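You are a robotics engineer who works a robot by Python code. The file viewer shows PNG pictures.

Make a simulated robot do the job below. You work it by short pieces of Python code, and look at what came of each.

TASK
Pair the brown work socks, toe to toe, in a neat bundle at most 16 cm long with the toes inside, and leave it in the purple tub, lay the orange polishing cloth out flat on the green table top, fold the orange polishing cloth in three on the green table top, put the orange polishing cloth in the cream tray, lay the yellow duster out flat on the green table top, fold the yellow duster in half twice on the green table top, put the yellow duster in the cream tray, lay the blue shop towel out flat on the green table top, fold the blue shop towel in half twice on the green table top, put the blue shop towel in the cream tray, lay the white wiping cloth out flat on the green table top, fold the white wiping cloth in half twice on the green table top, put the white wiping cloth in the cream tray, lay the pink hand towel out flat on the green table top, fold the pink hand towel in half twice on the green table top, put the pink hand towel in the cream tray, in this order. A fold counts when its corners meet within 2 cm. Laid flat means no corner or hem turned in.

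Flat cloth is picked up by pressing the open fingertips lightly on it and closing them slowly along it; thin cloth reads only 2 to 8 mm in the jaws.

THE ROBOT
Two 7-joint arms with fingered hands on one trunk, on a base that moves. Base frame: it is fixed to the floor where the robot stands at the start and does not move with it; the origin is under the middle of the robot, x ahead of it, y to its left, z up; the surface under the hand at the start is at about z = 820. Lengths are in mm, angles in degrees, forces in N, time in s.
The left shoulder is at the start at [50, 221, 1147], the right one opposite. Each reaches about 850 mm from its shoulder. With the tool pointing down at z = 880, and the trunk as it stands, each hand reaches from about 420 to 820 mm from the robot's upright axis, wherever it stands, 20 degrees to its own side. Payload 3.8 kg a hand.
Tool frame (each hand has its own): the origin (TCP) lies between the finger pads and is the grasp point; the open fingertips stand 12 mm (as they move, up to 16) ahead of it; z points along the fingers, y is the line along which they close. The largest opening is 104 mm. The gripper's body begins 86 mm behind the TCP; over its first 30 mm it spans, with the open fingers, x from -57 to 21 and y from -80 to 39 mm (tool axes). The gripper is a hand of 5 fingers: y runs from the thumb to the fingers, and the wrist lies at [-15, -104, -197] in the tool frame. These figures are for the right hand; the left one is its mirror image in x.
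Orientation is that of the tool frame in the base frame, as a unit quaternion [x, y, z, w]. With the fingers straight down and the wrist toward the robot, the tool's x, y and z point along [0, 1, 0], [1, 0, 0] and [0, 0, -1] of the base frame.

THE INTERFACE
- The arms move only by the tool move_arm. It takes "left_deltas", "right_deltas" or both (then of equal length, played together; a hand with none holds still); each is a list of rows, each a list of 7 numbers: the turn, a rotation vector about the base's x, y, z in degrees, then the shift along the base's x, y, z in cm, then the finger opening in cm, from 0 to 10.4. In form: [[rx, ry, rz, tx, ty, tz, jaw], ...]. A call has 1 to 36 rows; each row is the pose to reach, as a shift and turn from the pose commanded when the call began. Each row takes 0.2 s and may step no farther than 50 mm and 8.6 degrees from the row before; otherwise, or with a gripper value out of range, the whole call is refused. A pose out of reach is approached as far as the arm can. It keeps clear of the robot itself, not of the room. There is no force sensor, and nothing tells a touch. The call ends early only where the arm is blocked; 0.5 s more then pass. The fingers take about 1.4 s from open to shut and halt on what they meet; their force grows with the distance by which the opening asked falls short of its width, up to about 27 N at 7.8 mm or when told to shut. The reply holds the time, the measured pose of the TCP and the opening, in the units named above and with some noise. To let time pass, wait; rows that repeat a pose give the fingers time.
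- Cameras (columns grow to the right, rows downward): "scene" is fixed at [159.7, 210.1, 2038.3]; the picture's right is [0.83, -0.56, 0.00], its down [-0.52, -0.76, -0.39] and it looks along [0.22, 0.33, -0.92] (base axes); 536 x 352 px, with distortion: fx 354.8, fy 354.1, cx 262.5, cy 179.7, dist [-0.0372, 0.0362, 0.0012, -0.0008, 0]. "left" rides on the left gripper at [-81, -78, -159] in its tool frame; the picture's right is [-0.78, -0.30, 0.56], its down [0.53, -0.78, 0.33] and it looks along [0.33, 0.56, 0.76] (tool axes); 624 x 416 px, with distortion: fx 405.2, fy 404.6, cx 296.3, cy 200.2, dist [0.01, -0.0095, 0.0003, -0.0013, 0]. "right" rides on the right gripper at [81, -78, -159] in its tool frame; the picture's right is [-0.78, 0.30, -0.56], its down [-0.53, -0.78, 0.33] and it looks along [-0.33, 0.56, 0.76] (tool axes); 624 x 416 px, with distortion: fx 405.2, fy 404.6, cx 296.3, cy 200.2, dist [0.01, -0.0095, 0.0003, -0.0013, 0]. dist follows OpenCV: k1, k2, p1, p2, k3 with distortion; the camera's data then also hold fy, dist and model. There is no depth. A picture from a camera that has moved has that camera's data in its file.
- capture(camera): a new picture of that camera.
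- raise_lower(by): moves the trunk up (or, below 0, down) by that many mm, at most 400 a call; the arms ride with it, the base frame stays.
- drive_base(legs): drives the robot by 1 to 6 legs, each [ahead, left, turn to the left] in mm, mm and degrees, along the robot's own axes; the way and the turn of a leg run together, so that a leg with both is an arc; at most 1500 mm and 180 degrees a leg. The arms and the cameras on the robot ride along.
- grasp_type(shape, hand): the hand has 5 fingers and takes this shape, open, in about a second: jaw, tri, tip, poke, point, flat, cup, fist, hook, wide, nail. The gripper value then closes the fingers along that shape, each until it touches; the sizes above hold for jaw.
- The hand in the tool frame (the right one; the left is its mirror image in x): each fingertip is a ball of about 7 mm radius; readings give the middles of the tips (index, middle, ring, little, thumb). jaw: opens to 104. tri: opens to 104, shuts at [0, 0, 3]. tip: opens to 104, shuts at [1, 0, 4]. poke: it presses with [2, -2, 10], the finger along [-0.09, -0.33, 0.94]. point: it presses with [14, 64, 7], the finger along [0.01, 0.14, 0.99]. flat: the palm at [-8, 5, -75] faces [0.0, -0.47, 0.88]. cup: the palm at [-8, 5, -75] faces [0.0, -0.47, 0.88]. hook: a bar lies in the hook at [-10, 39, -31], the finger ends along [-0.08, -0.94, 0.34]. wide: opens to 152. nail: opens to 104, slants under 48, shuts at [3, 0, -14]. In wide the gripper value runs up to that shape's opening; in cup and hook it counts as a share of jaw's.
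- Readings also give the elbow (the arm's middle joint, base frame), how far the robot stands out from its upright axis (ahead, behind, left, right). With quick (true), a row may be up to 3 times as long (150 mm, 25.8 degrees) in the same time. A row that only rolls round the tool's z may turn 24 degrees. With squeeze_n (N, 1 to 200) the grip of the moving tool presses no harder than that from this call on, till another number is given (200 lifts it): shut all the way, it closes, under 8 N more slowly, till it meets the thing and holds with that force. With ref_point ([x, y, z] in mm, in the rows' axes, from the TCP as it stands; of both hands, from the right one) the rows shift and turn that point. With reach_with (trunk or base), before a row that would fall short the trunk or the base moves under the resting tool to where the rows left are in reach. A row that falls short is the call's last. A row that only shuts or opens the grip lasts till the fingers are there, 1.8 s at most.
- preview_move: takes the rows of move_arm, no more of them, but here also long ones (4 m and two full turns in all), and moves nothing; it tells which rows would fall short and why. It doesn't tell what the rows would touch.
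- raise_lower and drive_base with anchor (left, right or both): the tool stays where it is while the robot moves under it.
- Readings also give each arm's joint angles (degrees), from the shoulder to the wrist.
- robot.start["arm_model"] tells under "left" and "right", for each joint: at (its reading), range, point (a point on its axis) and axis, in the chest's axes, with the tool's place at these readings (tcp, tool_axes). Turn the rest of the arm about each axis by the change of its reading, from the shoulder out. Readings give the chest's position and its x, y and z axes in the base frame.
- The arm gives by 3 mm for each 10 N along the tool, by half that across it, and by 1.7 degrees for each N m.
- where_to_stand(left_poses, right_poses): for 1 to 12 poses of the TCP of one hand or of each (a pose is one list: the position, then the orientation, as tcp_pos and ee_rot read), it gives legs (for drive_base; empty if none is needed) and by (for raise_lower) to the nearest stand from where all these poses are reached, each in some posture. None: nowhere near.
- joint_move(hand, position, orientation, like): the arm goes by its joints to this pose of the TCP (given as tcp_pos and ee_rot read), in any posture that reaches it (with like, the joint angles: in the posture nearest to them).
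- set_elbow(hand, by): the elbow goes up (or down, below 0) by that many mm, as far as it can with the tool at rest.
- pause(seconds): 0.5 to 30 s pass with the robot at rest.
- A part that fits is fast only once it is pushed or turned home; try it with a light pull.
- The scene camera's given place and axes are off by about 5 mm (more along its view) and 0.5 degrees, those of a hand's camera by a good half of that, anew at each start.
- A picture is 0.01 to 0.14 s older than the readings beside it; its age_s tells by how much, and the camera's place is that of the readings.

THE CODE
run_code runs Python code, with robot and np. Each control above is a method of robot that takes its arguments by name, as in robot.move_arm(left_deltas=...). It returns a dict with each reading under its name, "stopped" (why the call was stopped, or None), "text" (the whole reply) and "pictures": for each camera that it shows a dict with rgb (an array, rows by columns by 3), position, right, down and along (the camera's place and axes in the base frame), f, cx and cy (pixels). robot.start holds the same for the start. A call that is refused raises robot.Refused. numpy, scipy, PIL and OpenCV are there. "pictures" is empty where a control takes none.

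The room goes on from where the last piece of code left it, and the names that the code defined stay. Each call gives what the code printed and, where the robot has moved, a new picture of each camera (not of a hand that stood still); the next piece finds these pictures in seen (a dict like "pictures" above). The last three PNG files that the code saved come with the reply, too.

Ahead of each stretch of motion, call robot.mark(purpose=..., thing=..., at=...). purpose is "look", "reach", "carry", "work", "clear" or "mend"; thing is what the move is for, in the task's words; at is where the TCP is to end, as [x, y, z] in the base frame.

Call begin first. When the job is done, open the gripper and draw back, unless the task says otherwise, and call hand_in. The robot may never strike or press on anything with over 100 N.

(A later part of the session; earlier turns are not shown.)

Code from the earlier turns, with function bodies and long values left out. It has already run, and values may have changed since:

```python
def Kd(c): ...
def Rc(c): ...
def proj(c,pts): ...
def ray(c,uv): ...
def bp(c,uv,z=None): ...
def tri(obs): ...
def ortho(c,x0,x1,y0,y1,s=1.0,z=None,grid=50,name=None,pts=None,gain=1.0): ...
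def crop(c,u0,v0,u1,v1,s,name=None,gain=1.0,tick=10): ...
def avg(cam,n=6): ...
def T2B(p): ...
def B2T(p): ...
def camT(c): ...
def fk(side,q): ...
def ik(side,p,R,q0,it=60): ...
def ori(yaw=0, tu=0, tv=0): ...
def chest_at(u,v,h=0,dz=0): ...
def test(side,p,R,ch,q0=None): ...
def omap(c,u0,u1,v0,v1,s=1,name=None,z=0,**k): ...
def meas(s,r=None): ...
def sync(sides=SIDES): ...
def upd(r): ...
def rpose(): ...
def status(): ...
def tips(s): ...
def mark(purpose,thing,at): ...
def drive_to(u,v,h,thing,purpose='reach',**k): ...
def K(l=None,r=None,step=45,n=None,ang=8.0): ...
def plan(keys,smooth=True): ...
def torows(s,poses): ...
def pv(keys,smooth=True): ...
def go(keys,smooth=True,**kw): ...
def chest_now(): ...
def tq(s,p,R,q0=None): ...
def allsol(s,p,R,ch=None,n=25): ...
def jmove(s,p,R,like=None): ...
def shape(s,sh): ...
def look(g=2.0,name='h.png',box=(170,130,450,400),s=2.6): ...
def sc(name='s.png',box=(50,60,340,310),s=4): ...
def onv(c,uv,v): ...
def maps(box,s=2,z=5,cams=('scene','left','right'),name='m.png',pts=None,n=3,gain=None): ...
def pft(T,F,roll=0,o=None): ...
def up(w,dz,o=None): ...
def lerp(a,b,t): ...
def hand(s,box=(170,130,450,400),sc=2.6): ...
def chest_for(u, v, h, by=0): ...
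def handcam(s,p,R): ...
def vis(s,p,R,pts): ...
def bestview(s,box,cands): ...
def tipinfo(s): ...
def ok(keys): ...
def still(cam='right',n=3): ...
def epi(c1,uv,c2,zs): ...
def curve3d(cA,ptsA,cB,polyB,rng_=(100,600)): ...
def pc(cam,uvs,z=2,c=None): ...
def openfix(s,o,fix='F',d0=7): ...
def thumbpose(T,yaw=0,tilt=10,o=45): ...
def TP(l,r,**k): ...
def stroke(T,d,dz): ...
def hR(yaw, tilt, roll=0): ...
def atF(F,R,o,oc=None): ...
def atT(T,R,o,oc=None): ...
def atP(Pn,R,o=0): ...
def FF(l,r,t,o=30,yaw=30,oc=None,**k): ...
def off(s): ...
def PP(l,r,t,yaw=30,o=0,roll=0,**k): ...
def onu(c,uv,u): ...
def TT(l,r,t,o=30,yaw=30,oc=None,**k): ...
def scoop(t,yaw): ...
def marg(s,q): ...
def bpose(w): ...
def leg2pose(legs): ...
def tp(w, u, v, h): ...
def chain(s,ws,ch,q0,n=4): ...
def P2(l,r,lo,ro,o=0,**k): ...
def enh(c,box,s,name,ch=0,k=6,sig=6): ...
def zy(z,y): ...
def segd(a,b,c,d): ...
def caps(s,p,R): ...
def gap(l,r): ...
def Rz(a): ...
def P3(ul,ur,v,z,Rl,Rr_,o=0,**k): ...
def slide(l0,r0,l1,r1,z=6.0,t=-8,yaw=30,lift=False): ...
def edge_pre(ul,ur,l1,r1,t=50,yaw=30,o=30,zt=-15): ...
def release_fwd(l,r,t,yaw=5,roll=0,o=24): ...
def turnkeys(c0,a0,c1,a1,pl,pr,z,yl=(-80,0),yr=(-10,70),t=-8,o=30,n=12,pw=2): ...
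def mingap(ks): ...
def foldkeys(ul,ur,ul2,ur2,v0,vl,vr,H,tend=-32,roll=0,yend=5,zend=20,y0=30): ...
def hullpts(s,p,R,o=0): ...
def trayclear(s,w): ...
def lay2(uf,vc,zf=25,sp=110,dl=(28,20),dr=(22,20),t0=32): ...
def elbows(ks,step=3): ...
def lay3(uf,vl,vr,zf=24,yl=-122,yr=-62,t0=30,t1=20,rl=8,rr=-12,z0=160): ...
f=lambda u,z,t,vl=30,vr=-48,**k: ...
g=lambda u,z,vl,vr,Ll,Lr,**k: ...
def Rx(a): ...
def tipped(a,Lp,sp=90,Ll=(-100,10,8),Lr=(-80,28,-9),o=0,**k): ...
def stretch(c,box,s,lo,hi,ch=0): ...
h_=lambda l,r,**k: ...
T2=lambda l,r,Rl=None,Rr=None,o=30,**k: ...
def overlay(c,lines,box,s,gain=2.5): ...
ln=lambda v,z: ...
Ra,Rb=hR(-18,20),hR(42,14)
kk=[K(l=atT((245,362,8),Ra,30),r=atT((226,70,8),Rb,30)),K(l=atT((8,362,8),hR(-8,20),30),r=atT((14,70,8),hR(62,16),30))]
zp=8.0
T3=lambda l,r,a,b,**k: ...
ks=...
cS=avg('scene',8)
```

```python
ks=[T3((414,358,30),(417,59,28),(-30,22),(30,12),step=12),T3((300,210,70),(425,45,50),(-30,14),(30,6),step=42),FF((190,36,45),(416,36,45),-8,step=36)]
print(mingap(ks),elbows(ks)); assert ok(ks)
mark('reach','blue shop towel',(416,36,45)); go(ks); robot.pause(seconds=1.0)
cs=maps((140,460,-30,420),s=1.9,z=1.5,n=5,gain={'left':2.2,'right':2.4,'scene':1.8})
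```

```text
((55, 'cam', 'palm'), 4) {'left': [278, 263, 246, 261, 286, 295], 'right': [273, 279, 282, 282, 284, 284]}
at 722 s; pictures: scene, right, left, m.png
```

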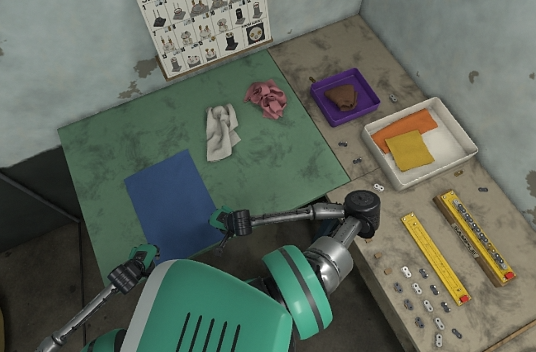

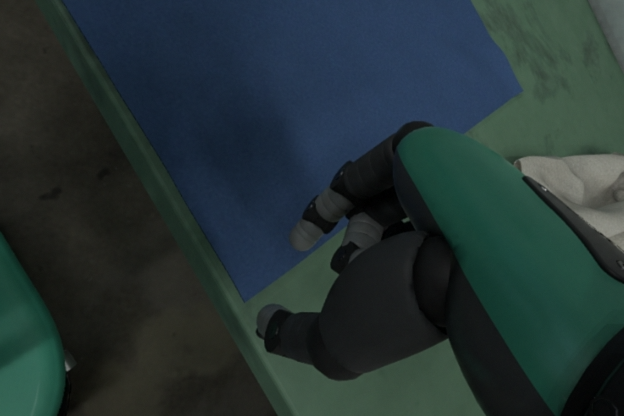

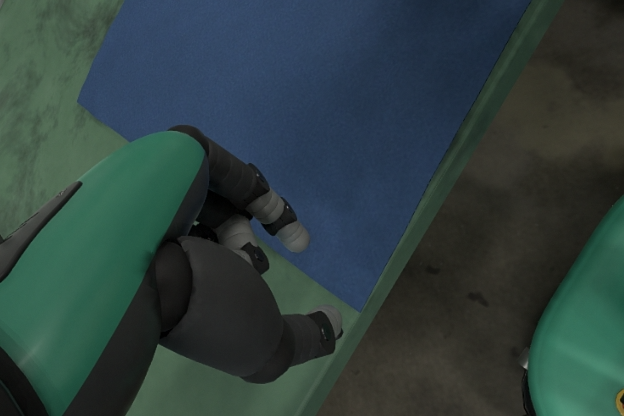

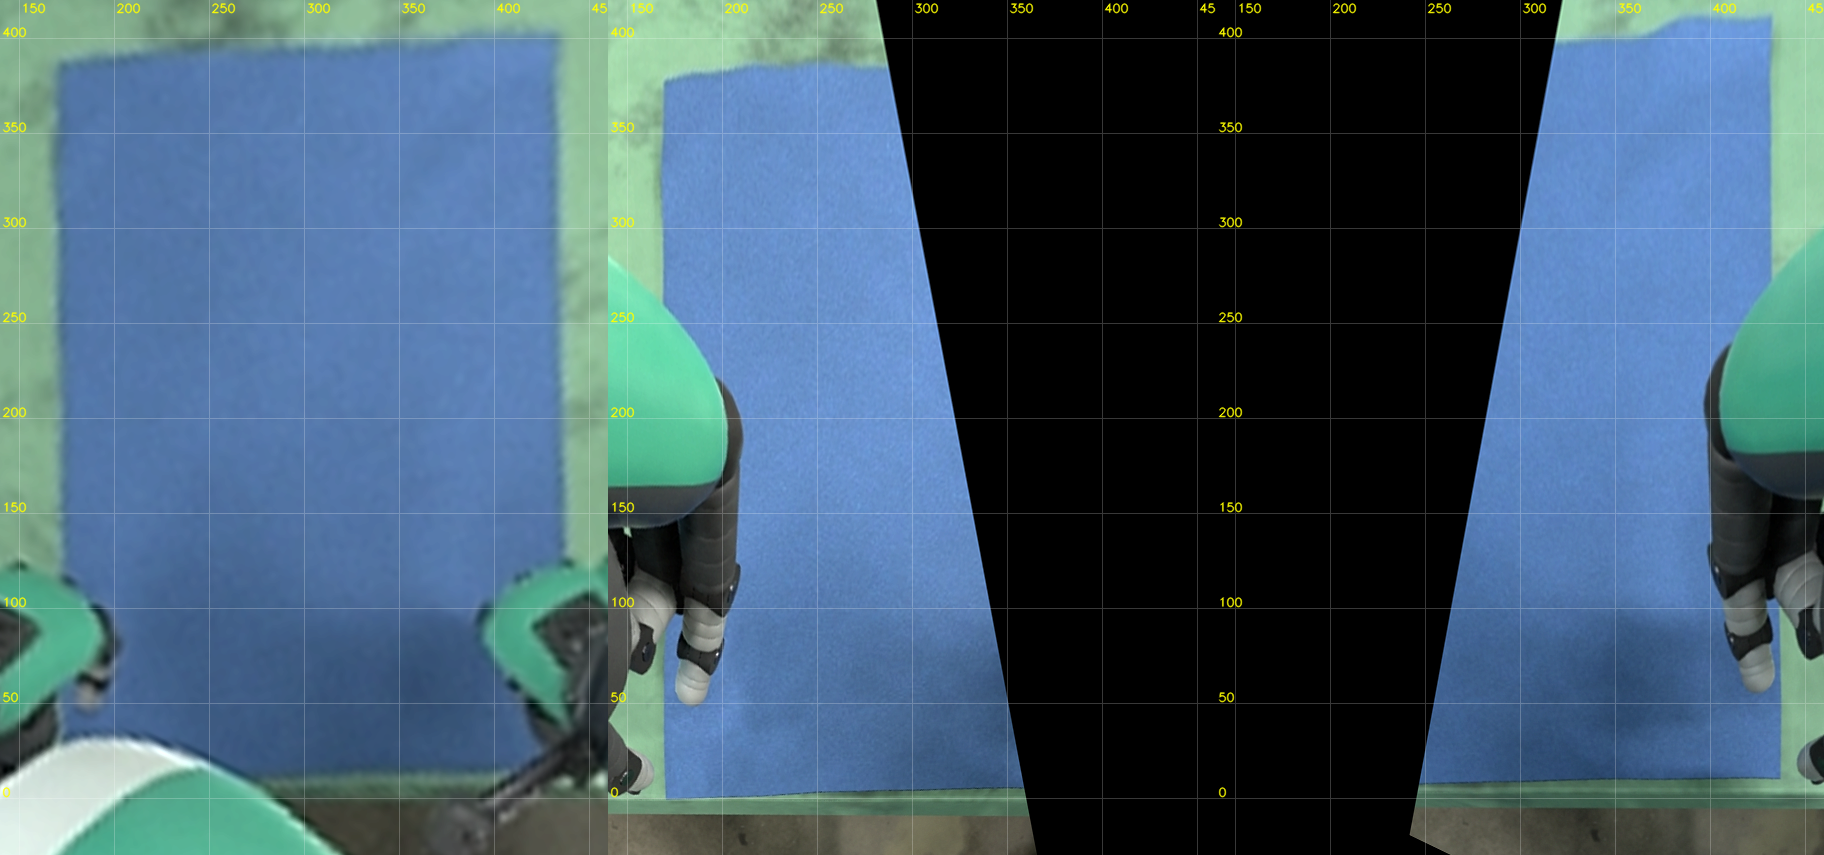

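```python
for t in (-36,-28,-20):
    for v in (290,310,330,358):
        k=PP((188,v,18),(420,v,18),t,yaw=5); k2=release_fwd((188,v,18),(420,v,18),t)[-1]
        print(t,v,tq('left',*k['left'][:2])[1],tq('right',*k['right'][:2])[1],tq('left',*k2['left'][:2])[1],tq('right',*k2['right'][:2])[1])
print(ok([PP((188,-4,4),(420,-4,4),50),PP((188,-70,14),(420,-70,14),48)]))
```

```text
-36 290 8.0 29.3 173.1 182.8
-36 310 39.6 81.2 147.8 109.5
-36 330 1024.9 51.0 117.5 192.5
-36 358 78.6 119.4 87.8 216.8
-28 290 0.0 0.0 0.0 0.0
-28 310 0.0 0.0 3.2 5.7
-28 330 26.4 183.6 71.2 190.1
-28 358 284.6 232.7 123.2 59.4
-20 290 0.0 0.0 0.0 0.0
-20 310 0.0 0.0 0.0 0.0
-20 330 0.0 0.0 0.0 0.0
-20 358 13.2 53.4 64.2 1106.1
True
at 722 s; pictures: scene
```

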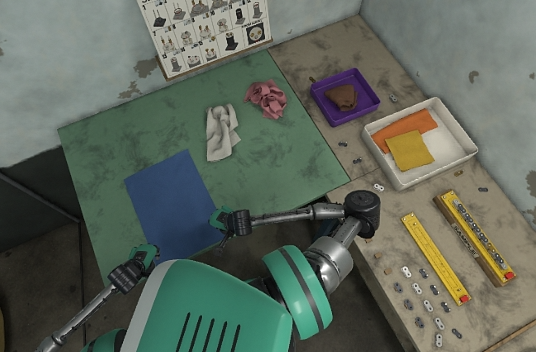

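```python
ul,ur=187,421
ks=slide((190,36),(418,42),(190,20),(418,20),z=7.5)
ks2=edge_pre(ul,ur,(190,20),(418,20),zt=-19,o=34)
assert ok(ks+ks2)
mark('work','blue shop towel',(418,20,7)); go(ks); tipinfo('left'); tipinfo('right')
cs=maps((140,460,-40,60),s=3,z=0,n=2,cams=('left','right'),gain={'left':2.2,'right':2.4})
mark('reach','blue shop towel',(ur,-4,4)); go(ks2); look(g=2.6); tipinfo('left'); tipinfo('right')
```

```text
left open 28.4 err [-0.2 -0.   2.2] tool [[-0.4, 22.2, 4.9], [0.0, -23.4, 3.0]] F,T [[190.1, 19.9, 9.0], [167.4, -18.9, 16.7]]
right open 29.1 err [2.3 0.5 0.9] tool [[0.3, 22.9, 3.6], [0.4, -23.5, 2.9]] F,T [[419.7, 21.3, 8.9], [442.3, -18.7, 15.5]]
left open 34.0 err [ 1.4 -0.5 -1.9] tool [[0.4, 23.7, 4.6], [-0.5, -24.8, 3.2]] F,T [[199.9, 15.4, 14.6], [184.9, -12.9, -21.8]]
right open 31.2 err [ 1.7  0.  -1.2] tool [[-0.7, 23.4, 4.3], [0.1, -24.9, 2.6]] F,T [[411.6, 15.8, 15.1], [427.0, -12.8, -20.7]]
at 728 s; pictures: scene, right, left, m.png, h.png
```

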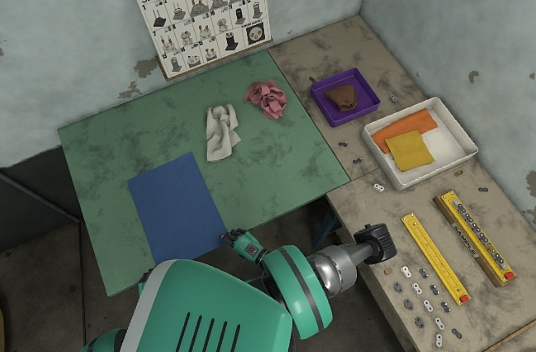

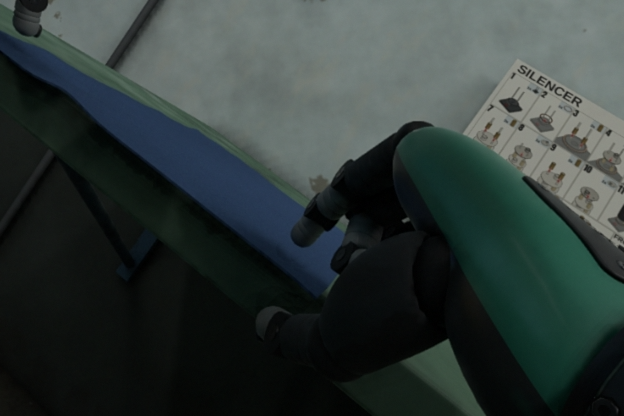

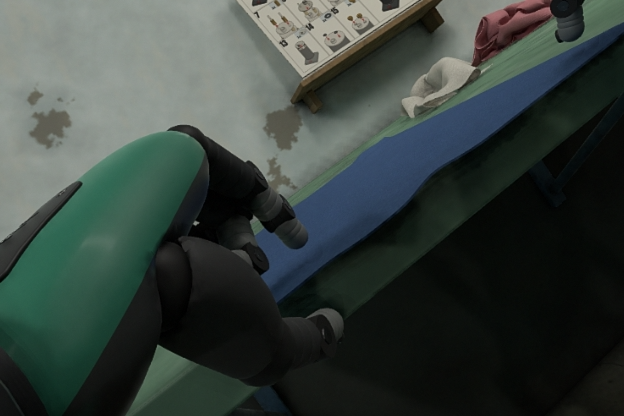

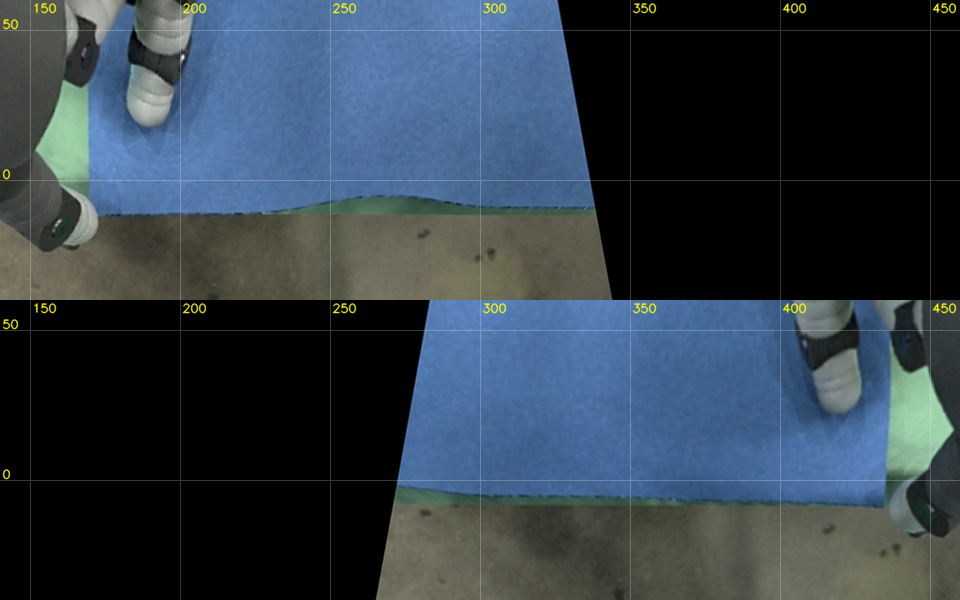

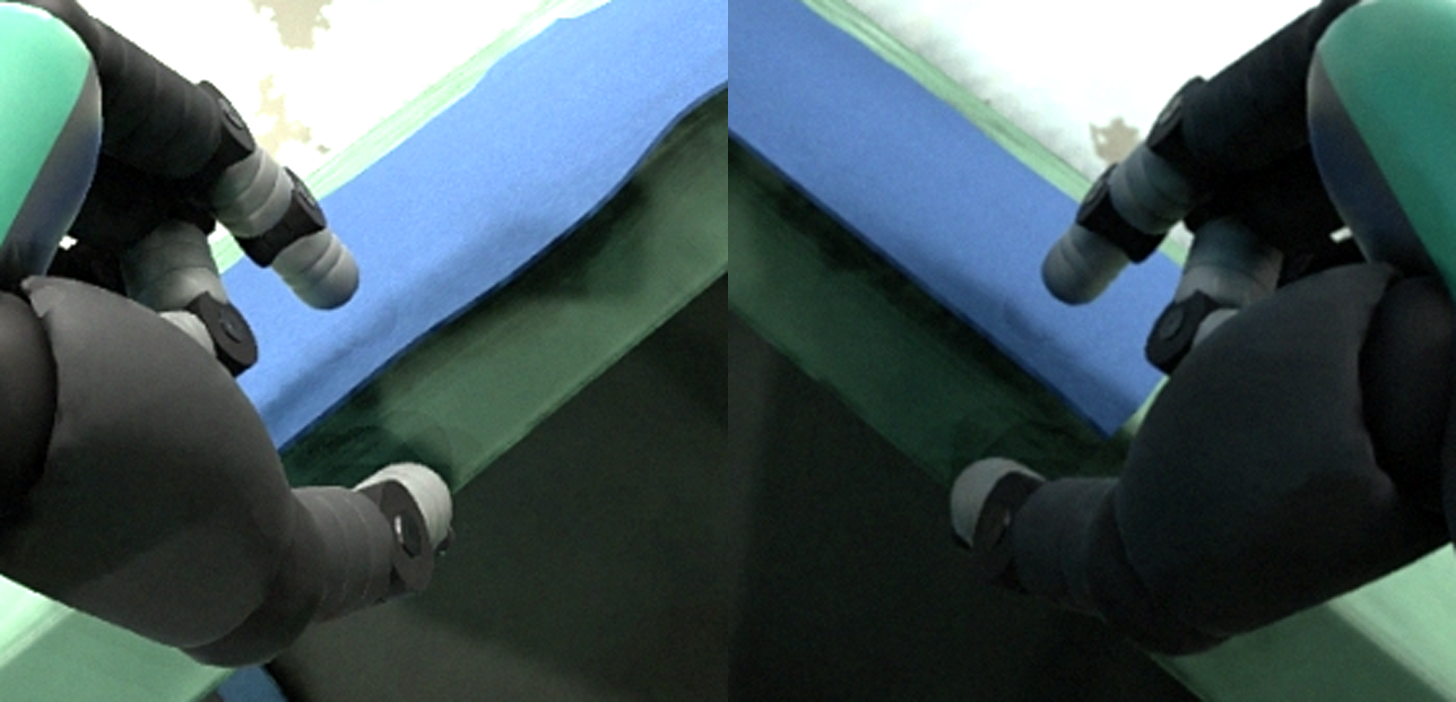

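```python
ul,ur=186,419
go([TT((ul-5,-11,-6),(ur+5,-11,-6),50,o=30,n=1),PP((ul,1,11),(ur,1,11),50,o=22,n=2),PP((ul,0,9),(ur,0,9),50,o=0,n=1)],squeeze_n=8); look(g=2.6); tipinfo('left'); tipinfo('right')
```

```text
left open 12.4 err [ 0.9 -1.4 -1.2] tool [[0.0, 13.2, 3.7], [-0.1, -12.1, 3.3]] F,T [[191.2, 6.1, 17.8], [183.2, -8.3, -1.4]]
right open 9.0 err [ 0.4 -0.5 -0.5] tool [[1.0, 11.8, 3.4], [-0.2, -12.4, 3.1]] F,T [[414.8, 5.6, 17.5], [423.7, -7.5, -0.8]]
at 730 s; pictures: scene, right, left, h.png
```

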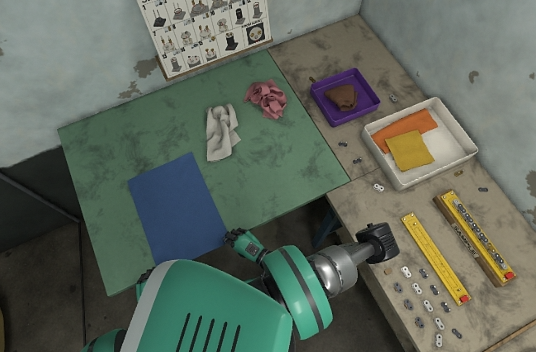

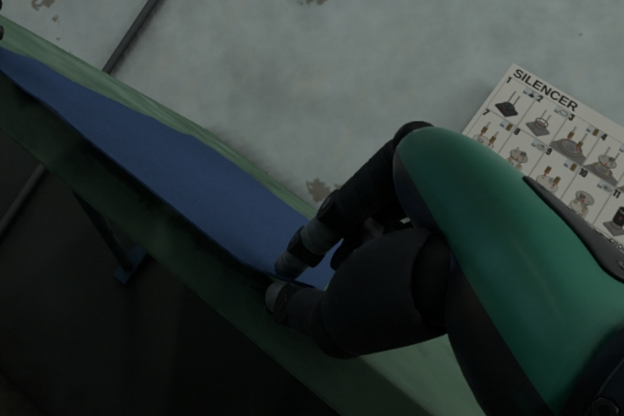

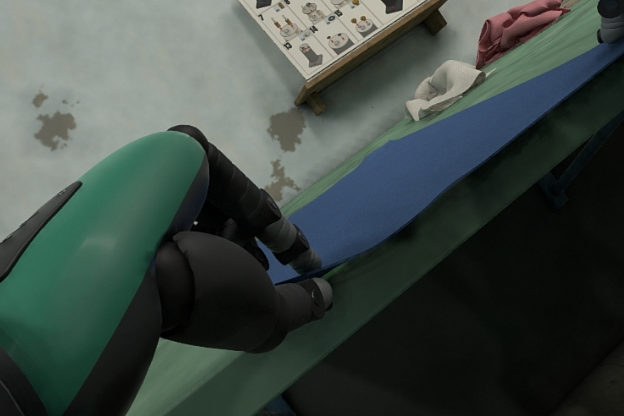

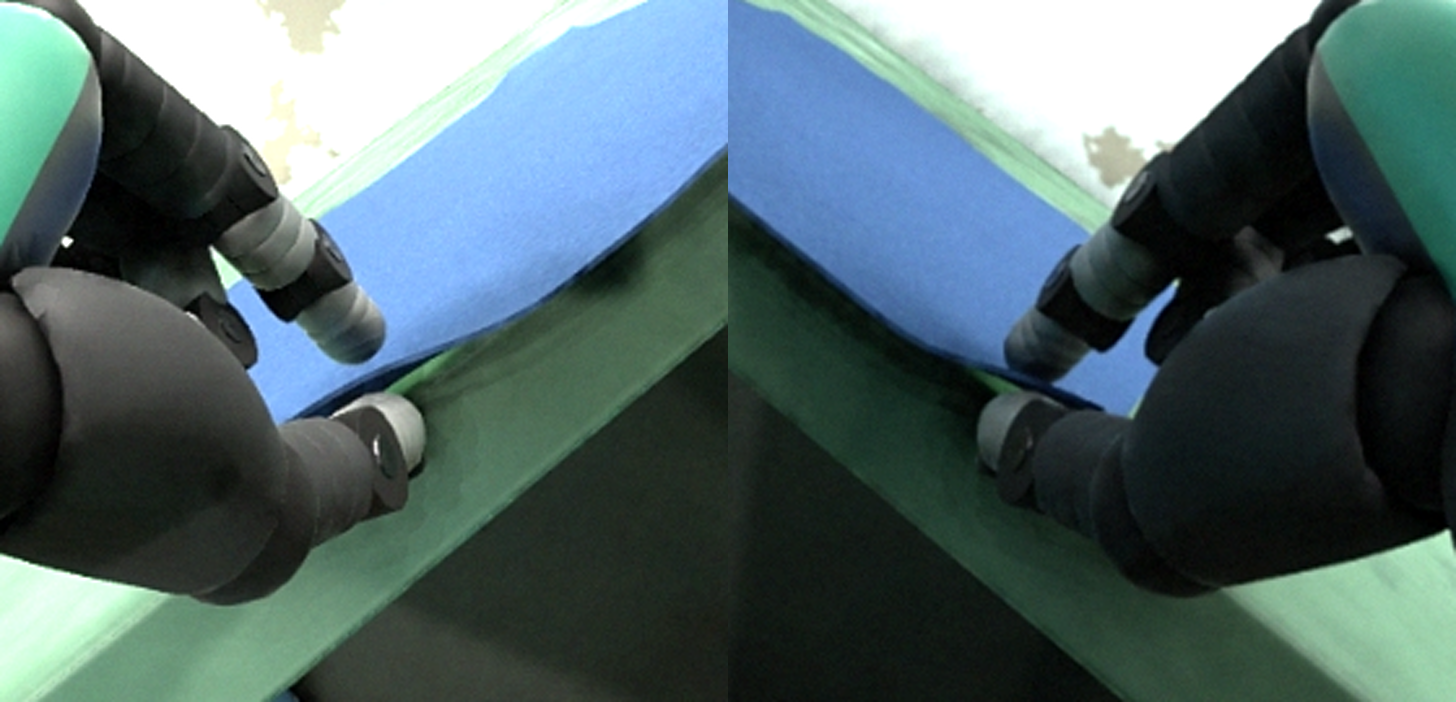

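```python
go([PP((ul,4,11.5),(ur,4,11.5),50,o=0,n=1),PP((ul,4,11.5),(ur,4,11.5),50,o=0,n=4)],squeeze_n=8); look(g=2.6); tipinfo('left'); tipinfo('right')
```

```text
left open 0.1 err [ 0.4 -2.2  0.1] tool [[-1.9, 1.1, 2.2], [-0.1, -12.9, 3.2]] F,T [[187.9, 0.7, 13.2], [182.3, -5.6, 1.9]]
right open 0.1 err [-0.2 -2.3 -1.2] tool [[2.7, 1.1, 2.9], [1.3, -12.5, 4.4]] F,T [[416.3, 0.7, 11.5], [421.3, -5.3, 0.1]]
at 732 s; pictures: scene, h.png
```

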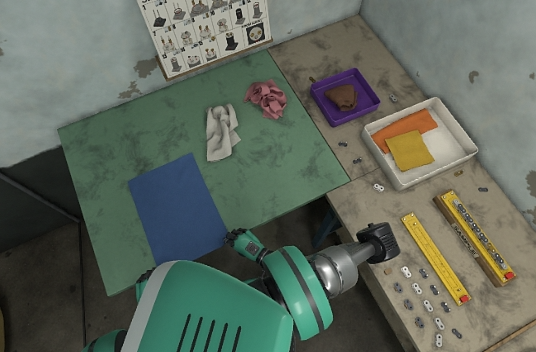

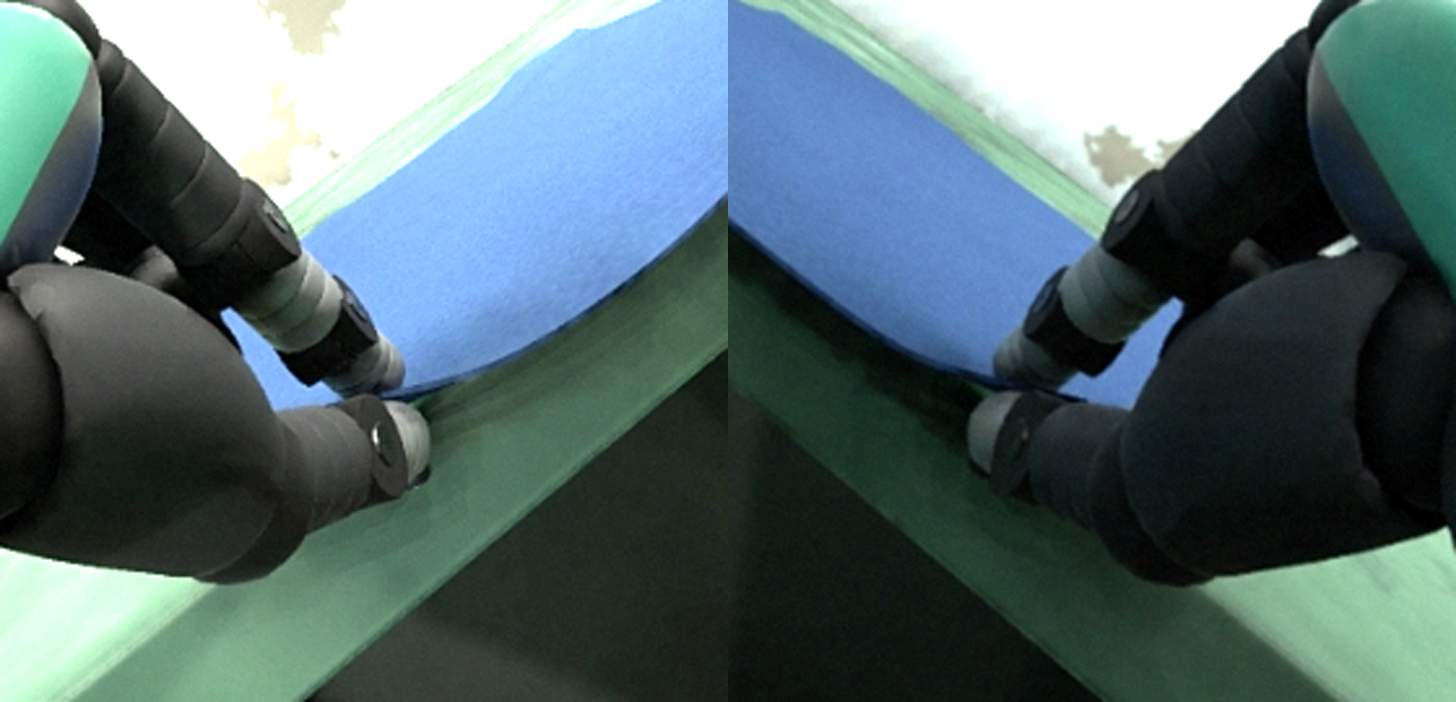

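```python
pl=lambda v,z,t,y,st,dl=0,dr=0:PP((ul+dl,v,z),(ur+dr,v,z),t,yaw=y,step=st)
ks=[pl(-30,14,49,30,14),pl(-76,16,47,30,16),pl(-50,26,46,29,14),pl(15,48,36,25,26),pl(80,100,16,17,28),pl(140,138,-6,10,28),pl(195,112,-22,6,26)]
print(mingap(ks),elbows(ks)); assert ok(ks)
mark('work','blue shop towel',(ur,286,18)); go(ks); cs=maps((140,460,60,340),s=2,z=1.5,n=5,gain={'left':2.2,'right':2.4,'scene':1.8}); tipinfo('left'); tipinfo('right')
```

```text
((15, 'cam', 'cam'), 20) {'left': [276, 286, 294, 300, 293, 274, 319, 344], 'right': [274, 283, 290, 295, 287, 270, 318, 344]}
left open 0.1 err [ 1.1  0.1 -2.1] tool [[-2.0, 3.5, 3.5], [3.1, -8.7, 3.5]] F,T [[189.4, 198.1, 108.5], [183.2, 187.4, 113.1]]
right open 0.1 err [ 0.4 -0.1 -0.5] tool [[1.9, 1.4, 2.7], [-4.4, -8.8, 3.4]] F,T [[417.3, 196.3, 111.7], [424.6, 187.3, 114.8]]
at 742 s; pictures: scene, right, left, m.png
```

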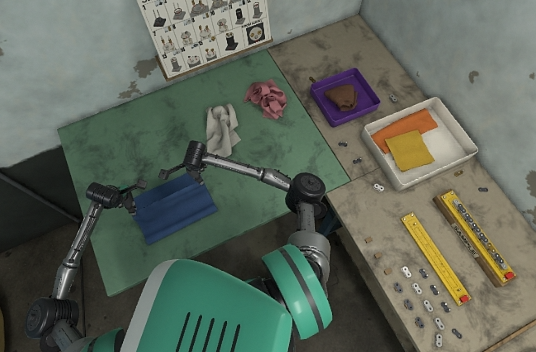

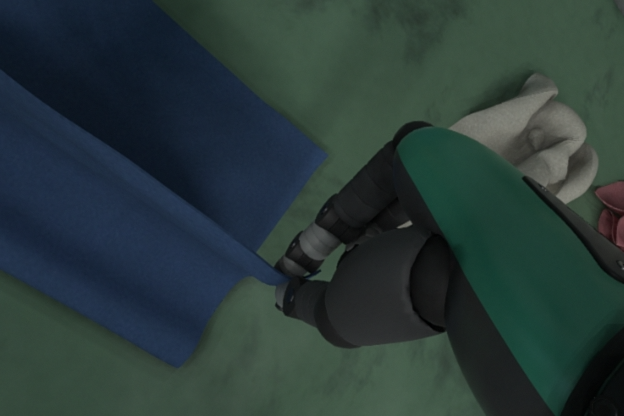

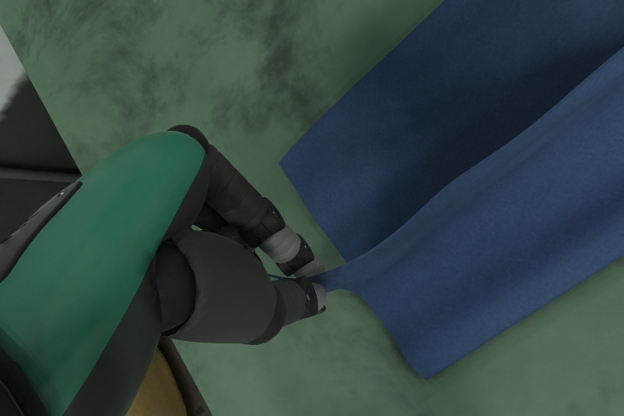

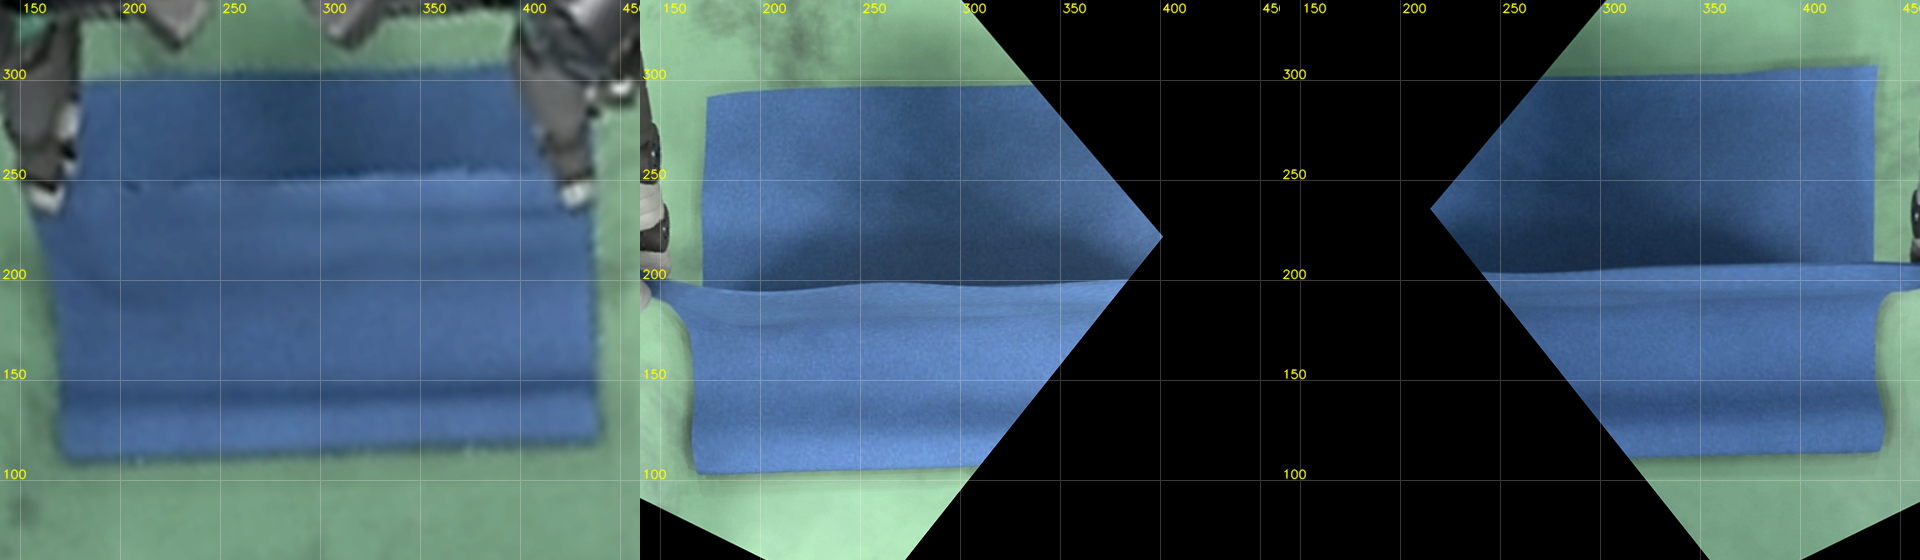

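```python
Lp,Rp=(189,284,17),(422,296,17)
ks=[PP((188,246,62),(421,255,62),-28,yaw=8,step=20),PP((189,273,33),(422,284,33),-30,yaw=8,step=12),PP(Lp,Rp,-30,yaw=8,step=7)]
kr=release_fwd(Lp,Rp,-30,yaw=8)
print(mingap(ks+kr)); assert ok(ks+kr)
go(ks); cs=maps((140,470,230,340),s=3,z=2,n=3,cams=('left','right'),gain={'left':2.2,'right':2.4}); look(g=2.2); tipinfo('left'); tipinfo('right')
```

```text
((11, 'cam', 'cam'), 5)
left open 0.1 err [ 0.3 -0.  -1.6] tool [[-2.0, 3.5, 3.5], [3.7, -8.6, 4.1]] F,T [[191.7, 286.7, 13.5], [184.6, 276.8, 19.1]]
right open 0.1 err [ 1.  -0.2 -1.7] tool [[3.2, 0.2, 3.4], [-4.8, -9.8, 3.7]] F,T [[419.8, 295.6, 15.1], [428.9, 287.9, 19.9]]
at 747 s; pictures: scene, right, left, m.png, h.png
```

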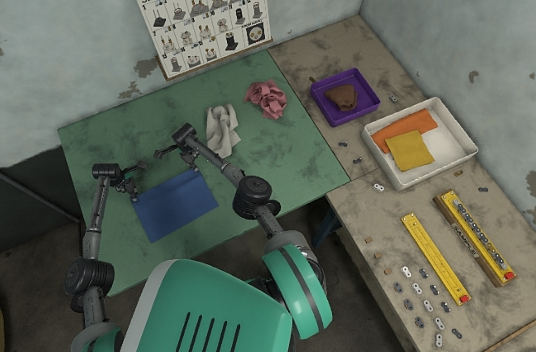

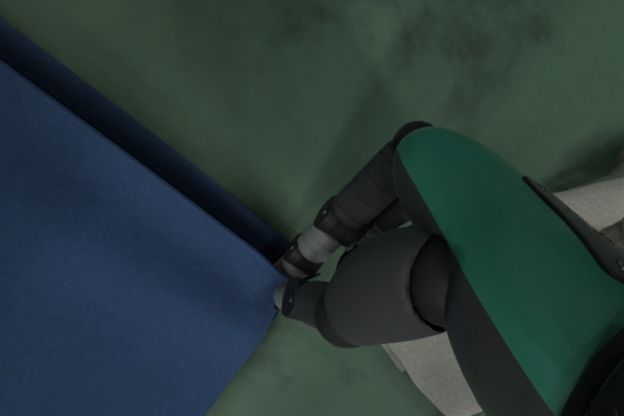

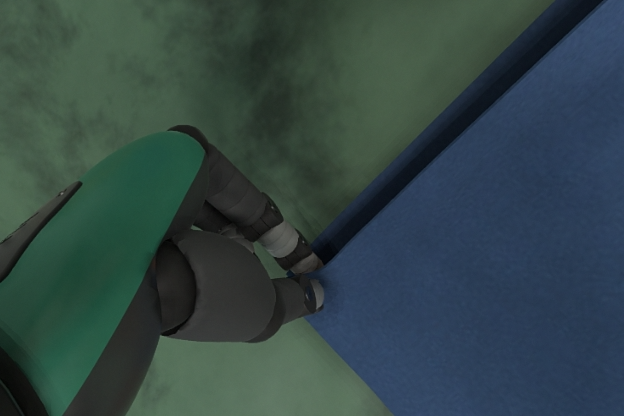

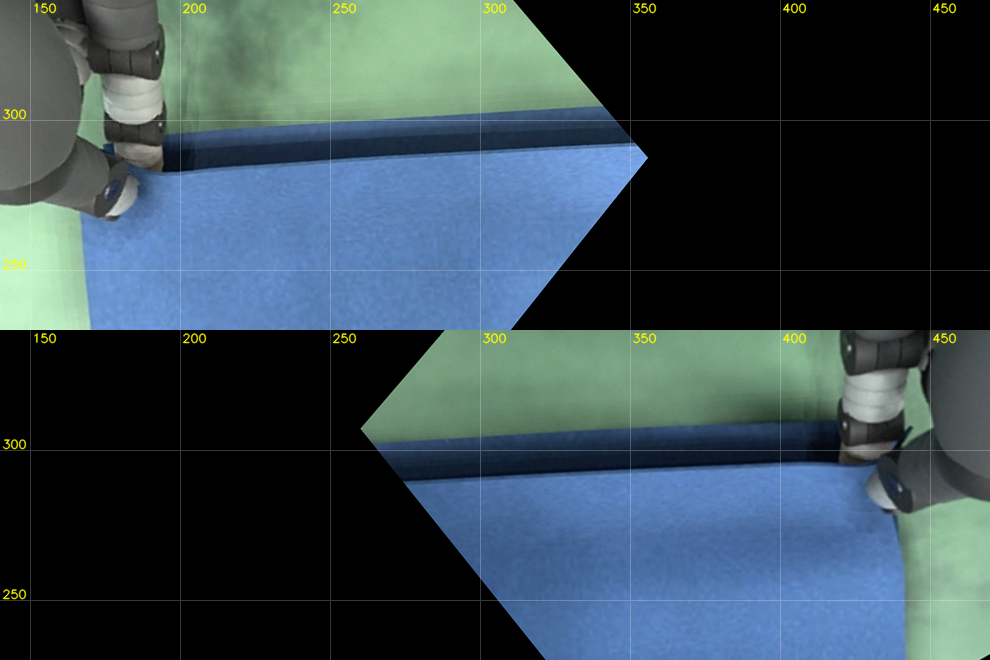

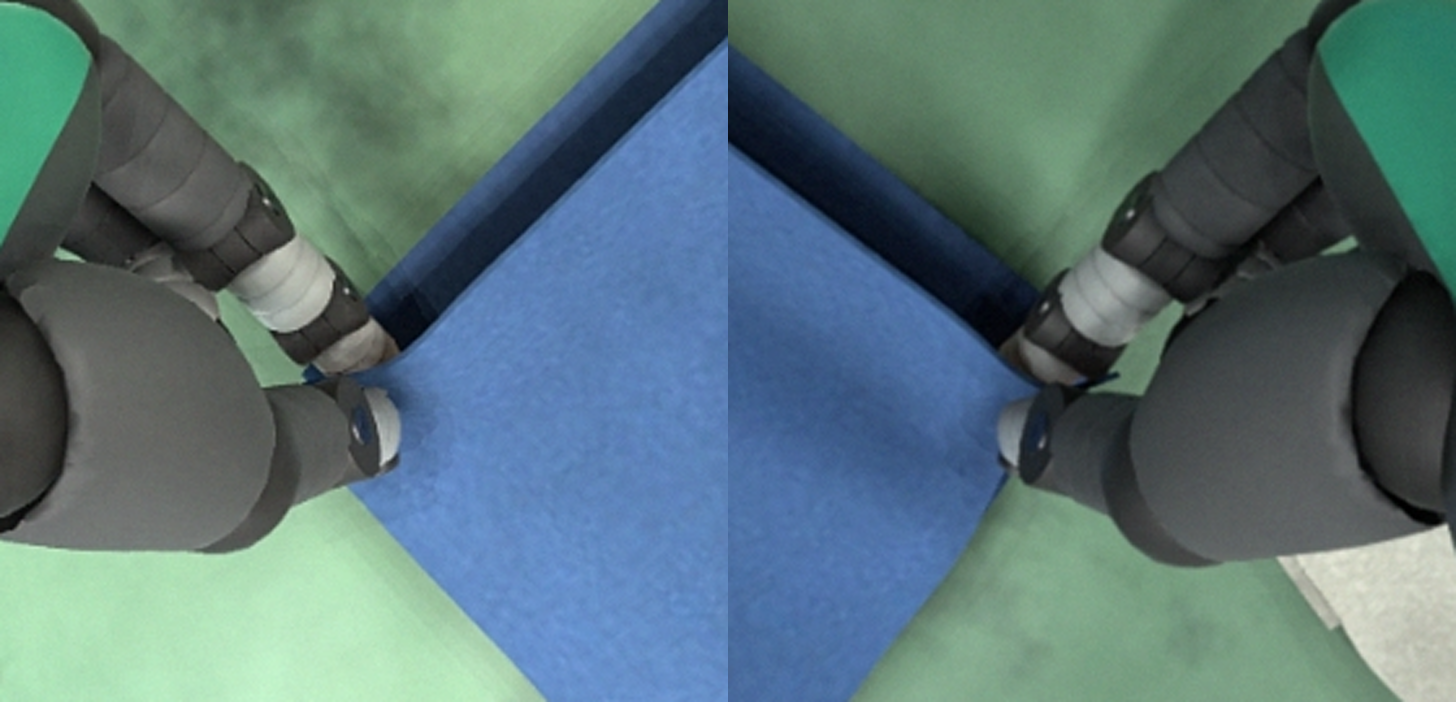

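```python
kr2=kr+[FF((196,285,75),(415,295,75),-14,yaw=22,step=20)]
assert ok(kr2)
mark('clear','blue shop towel',(415,295,75)); go(kr2); cs=maps((140,470,70,340),s=1.9,z=3,n=5,gain={'left':2.2,'right':2.4,'scene':1.8}); look(g=2.2,box=(150,100,480,416))
```

```text
at 749 s; pictures: scene, right, left, m.png, h.png
```

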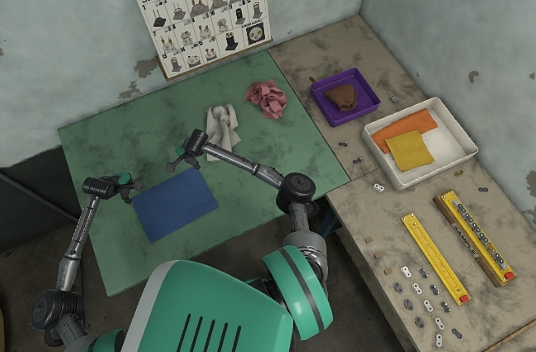

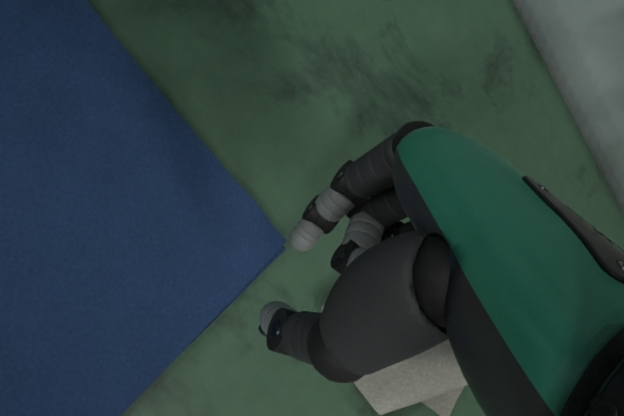

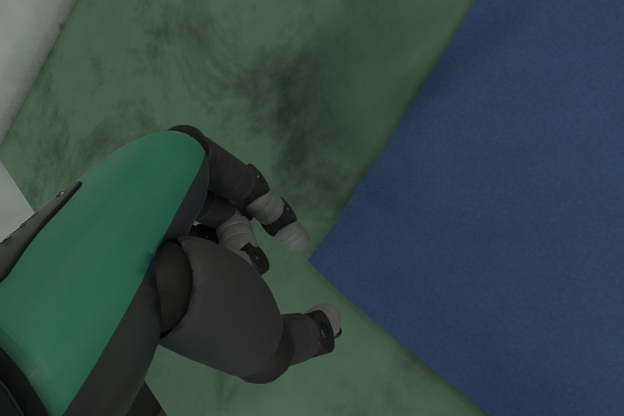

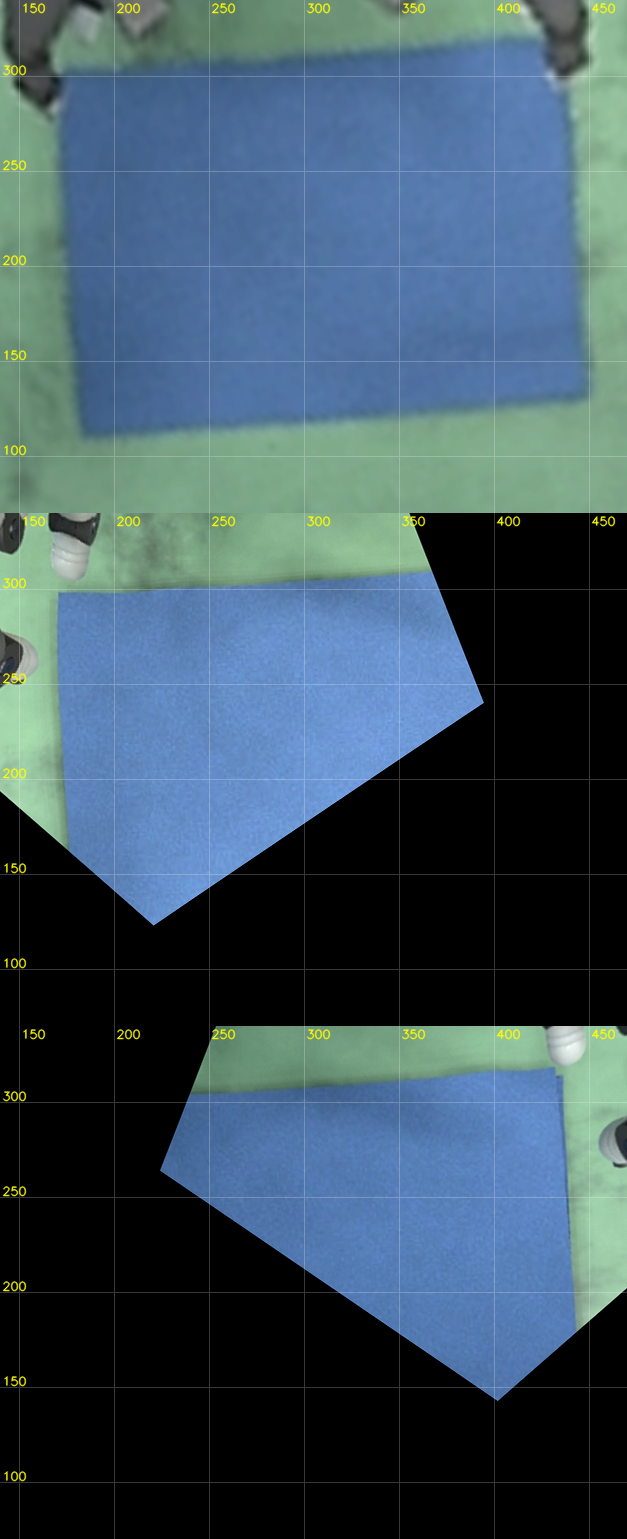

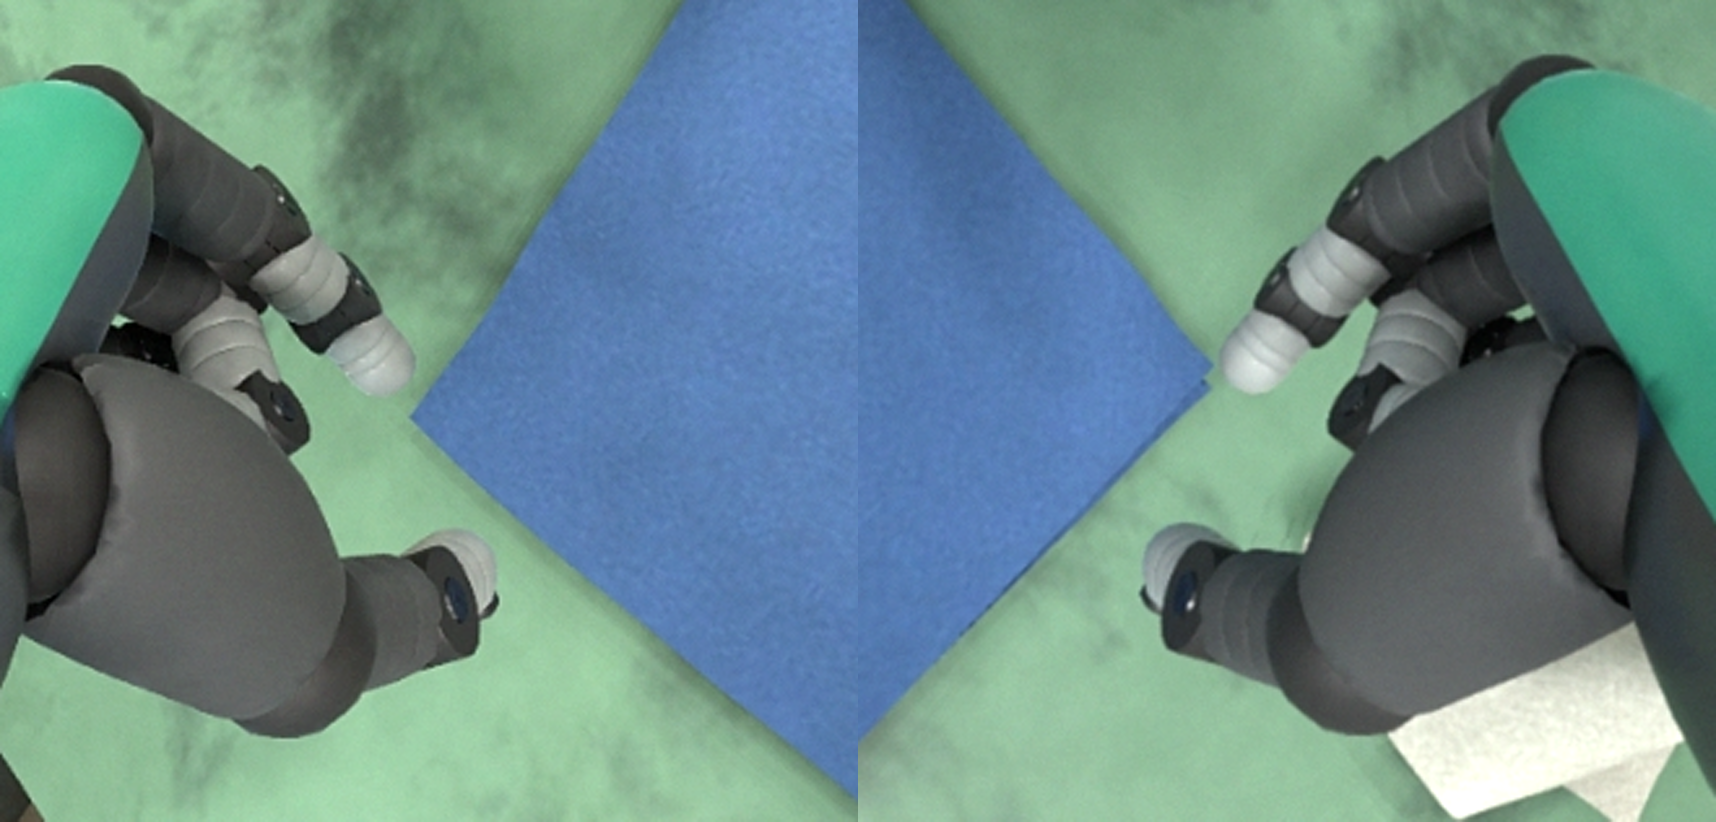

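```python
pre,tk,at=turnkeys(np.array([309,212.]),4.2,np.array([307,115.]),90,(-104,66),(104,-62),9.0,n=16)
print(mingap(pre+tk),elbows(pre+tk)); assert ok(pre+tk)
mark('work','blue shop towel',tk[-1]['right'][0]); go(pre); tipinfo('left'); tipinfo('right')
```

```text
((65, 'cam', 'cam'), 0) {'left': [288, 289, 284, 277, 273, 264, 262, 259, 240, 210, 201], 'right': [293, 290, 281, 270, 265, 271, 276, 275, 271, 265, 261]}
left open 29.3 err [ 1.  -0.9 -0.5] tool [[-0.1, 21.4, 3.8], [-0.3, -22.9, 2.7]] F,T [[200.9, 269.2, 8.8], [157.9, 261.3, 16.0]]
right open 29.4 err [1.3 0.6 1.2] tool [[0.5, 21.0, 3.4], [0.1, -22.5, 2.9]] F,T [[418.0, 157.5, 10.9], [410.8, 115.1, 17.5]]
at 752 s; pictures: scene, right, left
```

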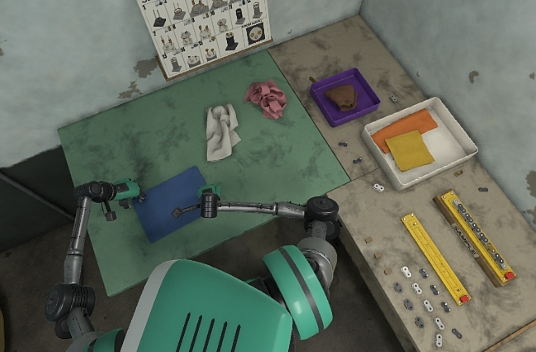

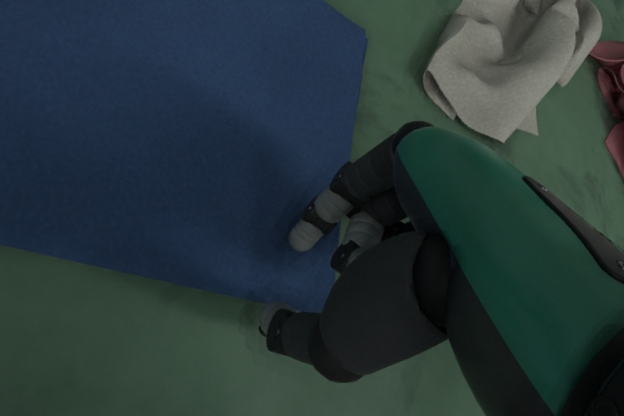

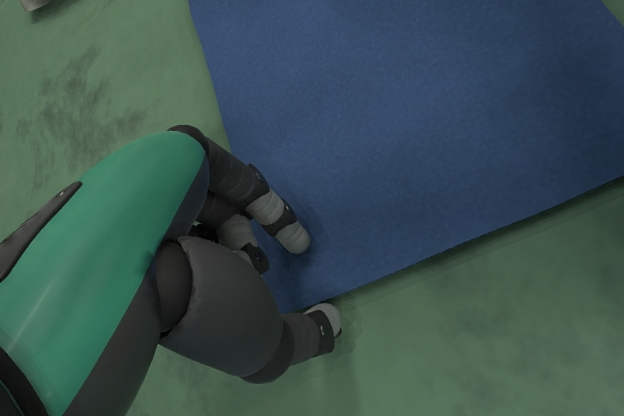

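```python
pre,tk,at=turnkeys(np.array([309,212.]),4.2,np.array([307,114.]),90,(-104,66),(104,-62),7.6,n=16)
go([pre[-1]]+tk); tipinfo('left'); tipinfo('right')
cs=maps((170,450,-50,290),s=2.1,z=3,n=4,gain={'left':2.2,'right':2.4,'scene':1.8})
```

```text
left open 30.6 err [-0.1 -0.2  1.4] tool [[0.0, 21.9, 4.4], [-0.3, -22.9, 2.7]] F,T [[240.9, 9.7, 8.7], [241.3, -34.5, 16.3]]
right open 29.3 err [-0.4 -0.7  2.5] tool [[0.5, 21.0, 3.4], [-0.5, -22.9, 2.8]] F,T [[369.3, 216.6, 10.9], [410.4, 202.6, 17.4]]
at 757 s; pictures: scene, right, left, m.png
```

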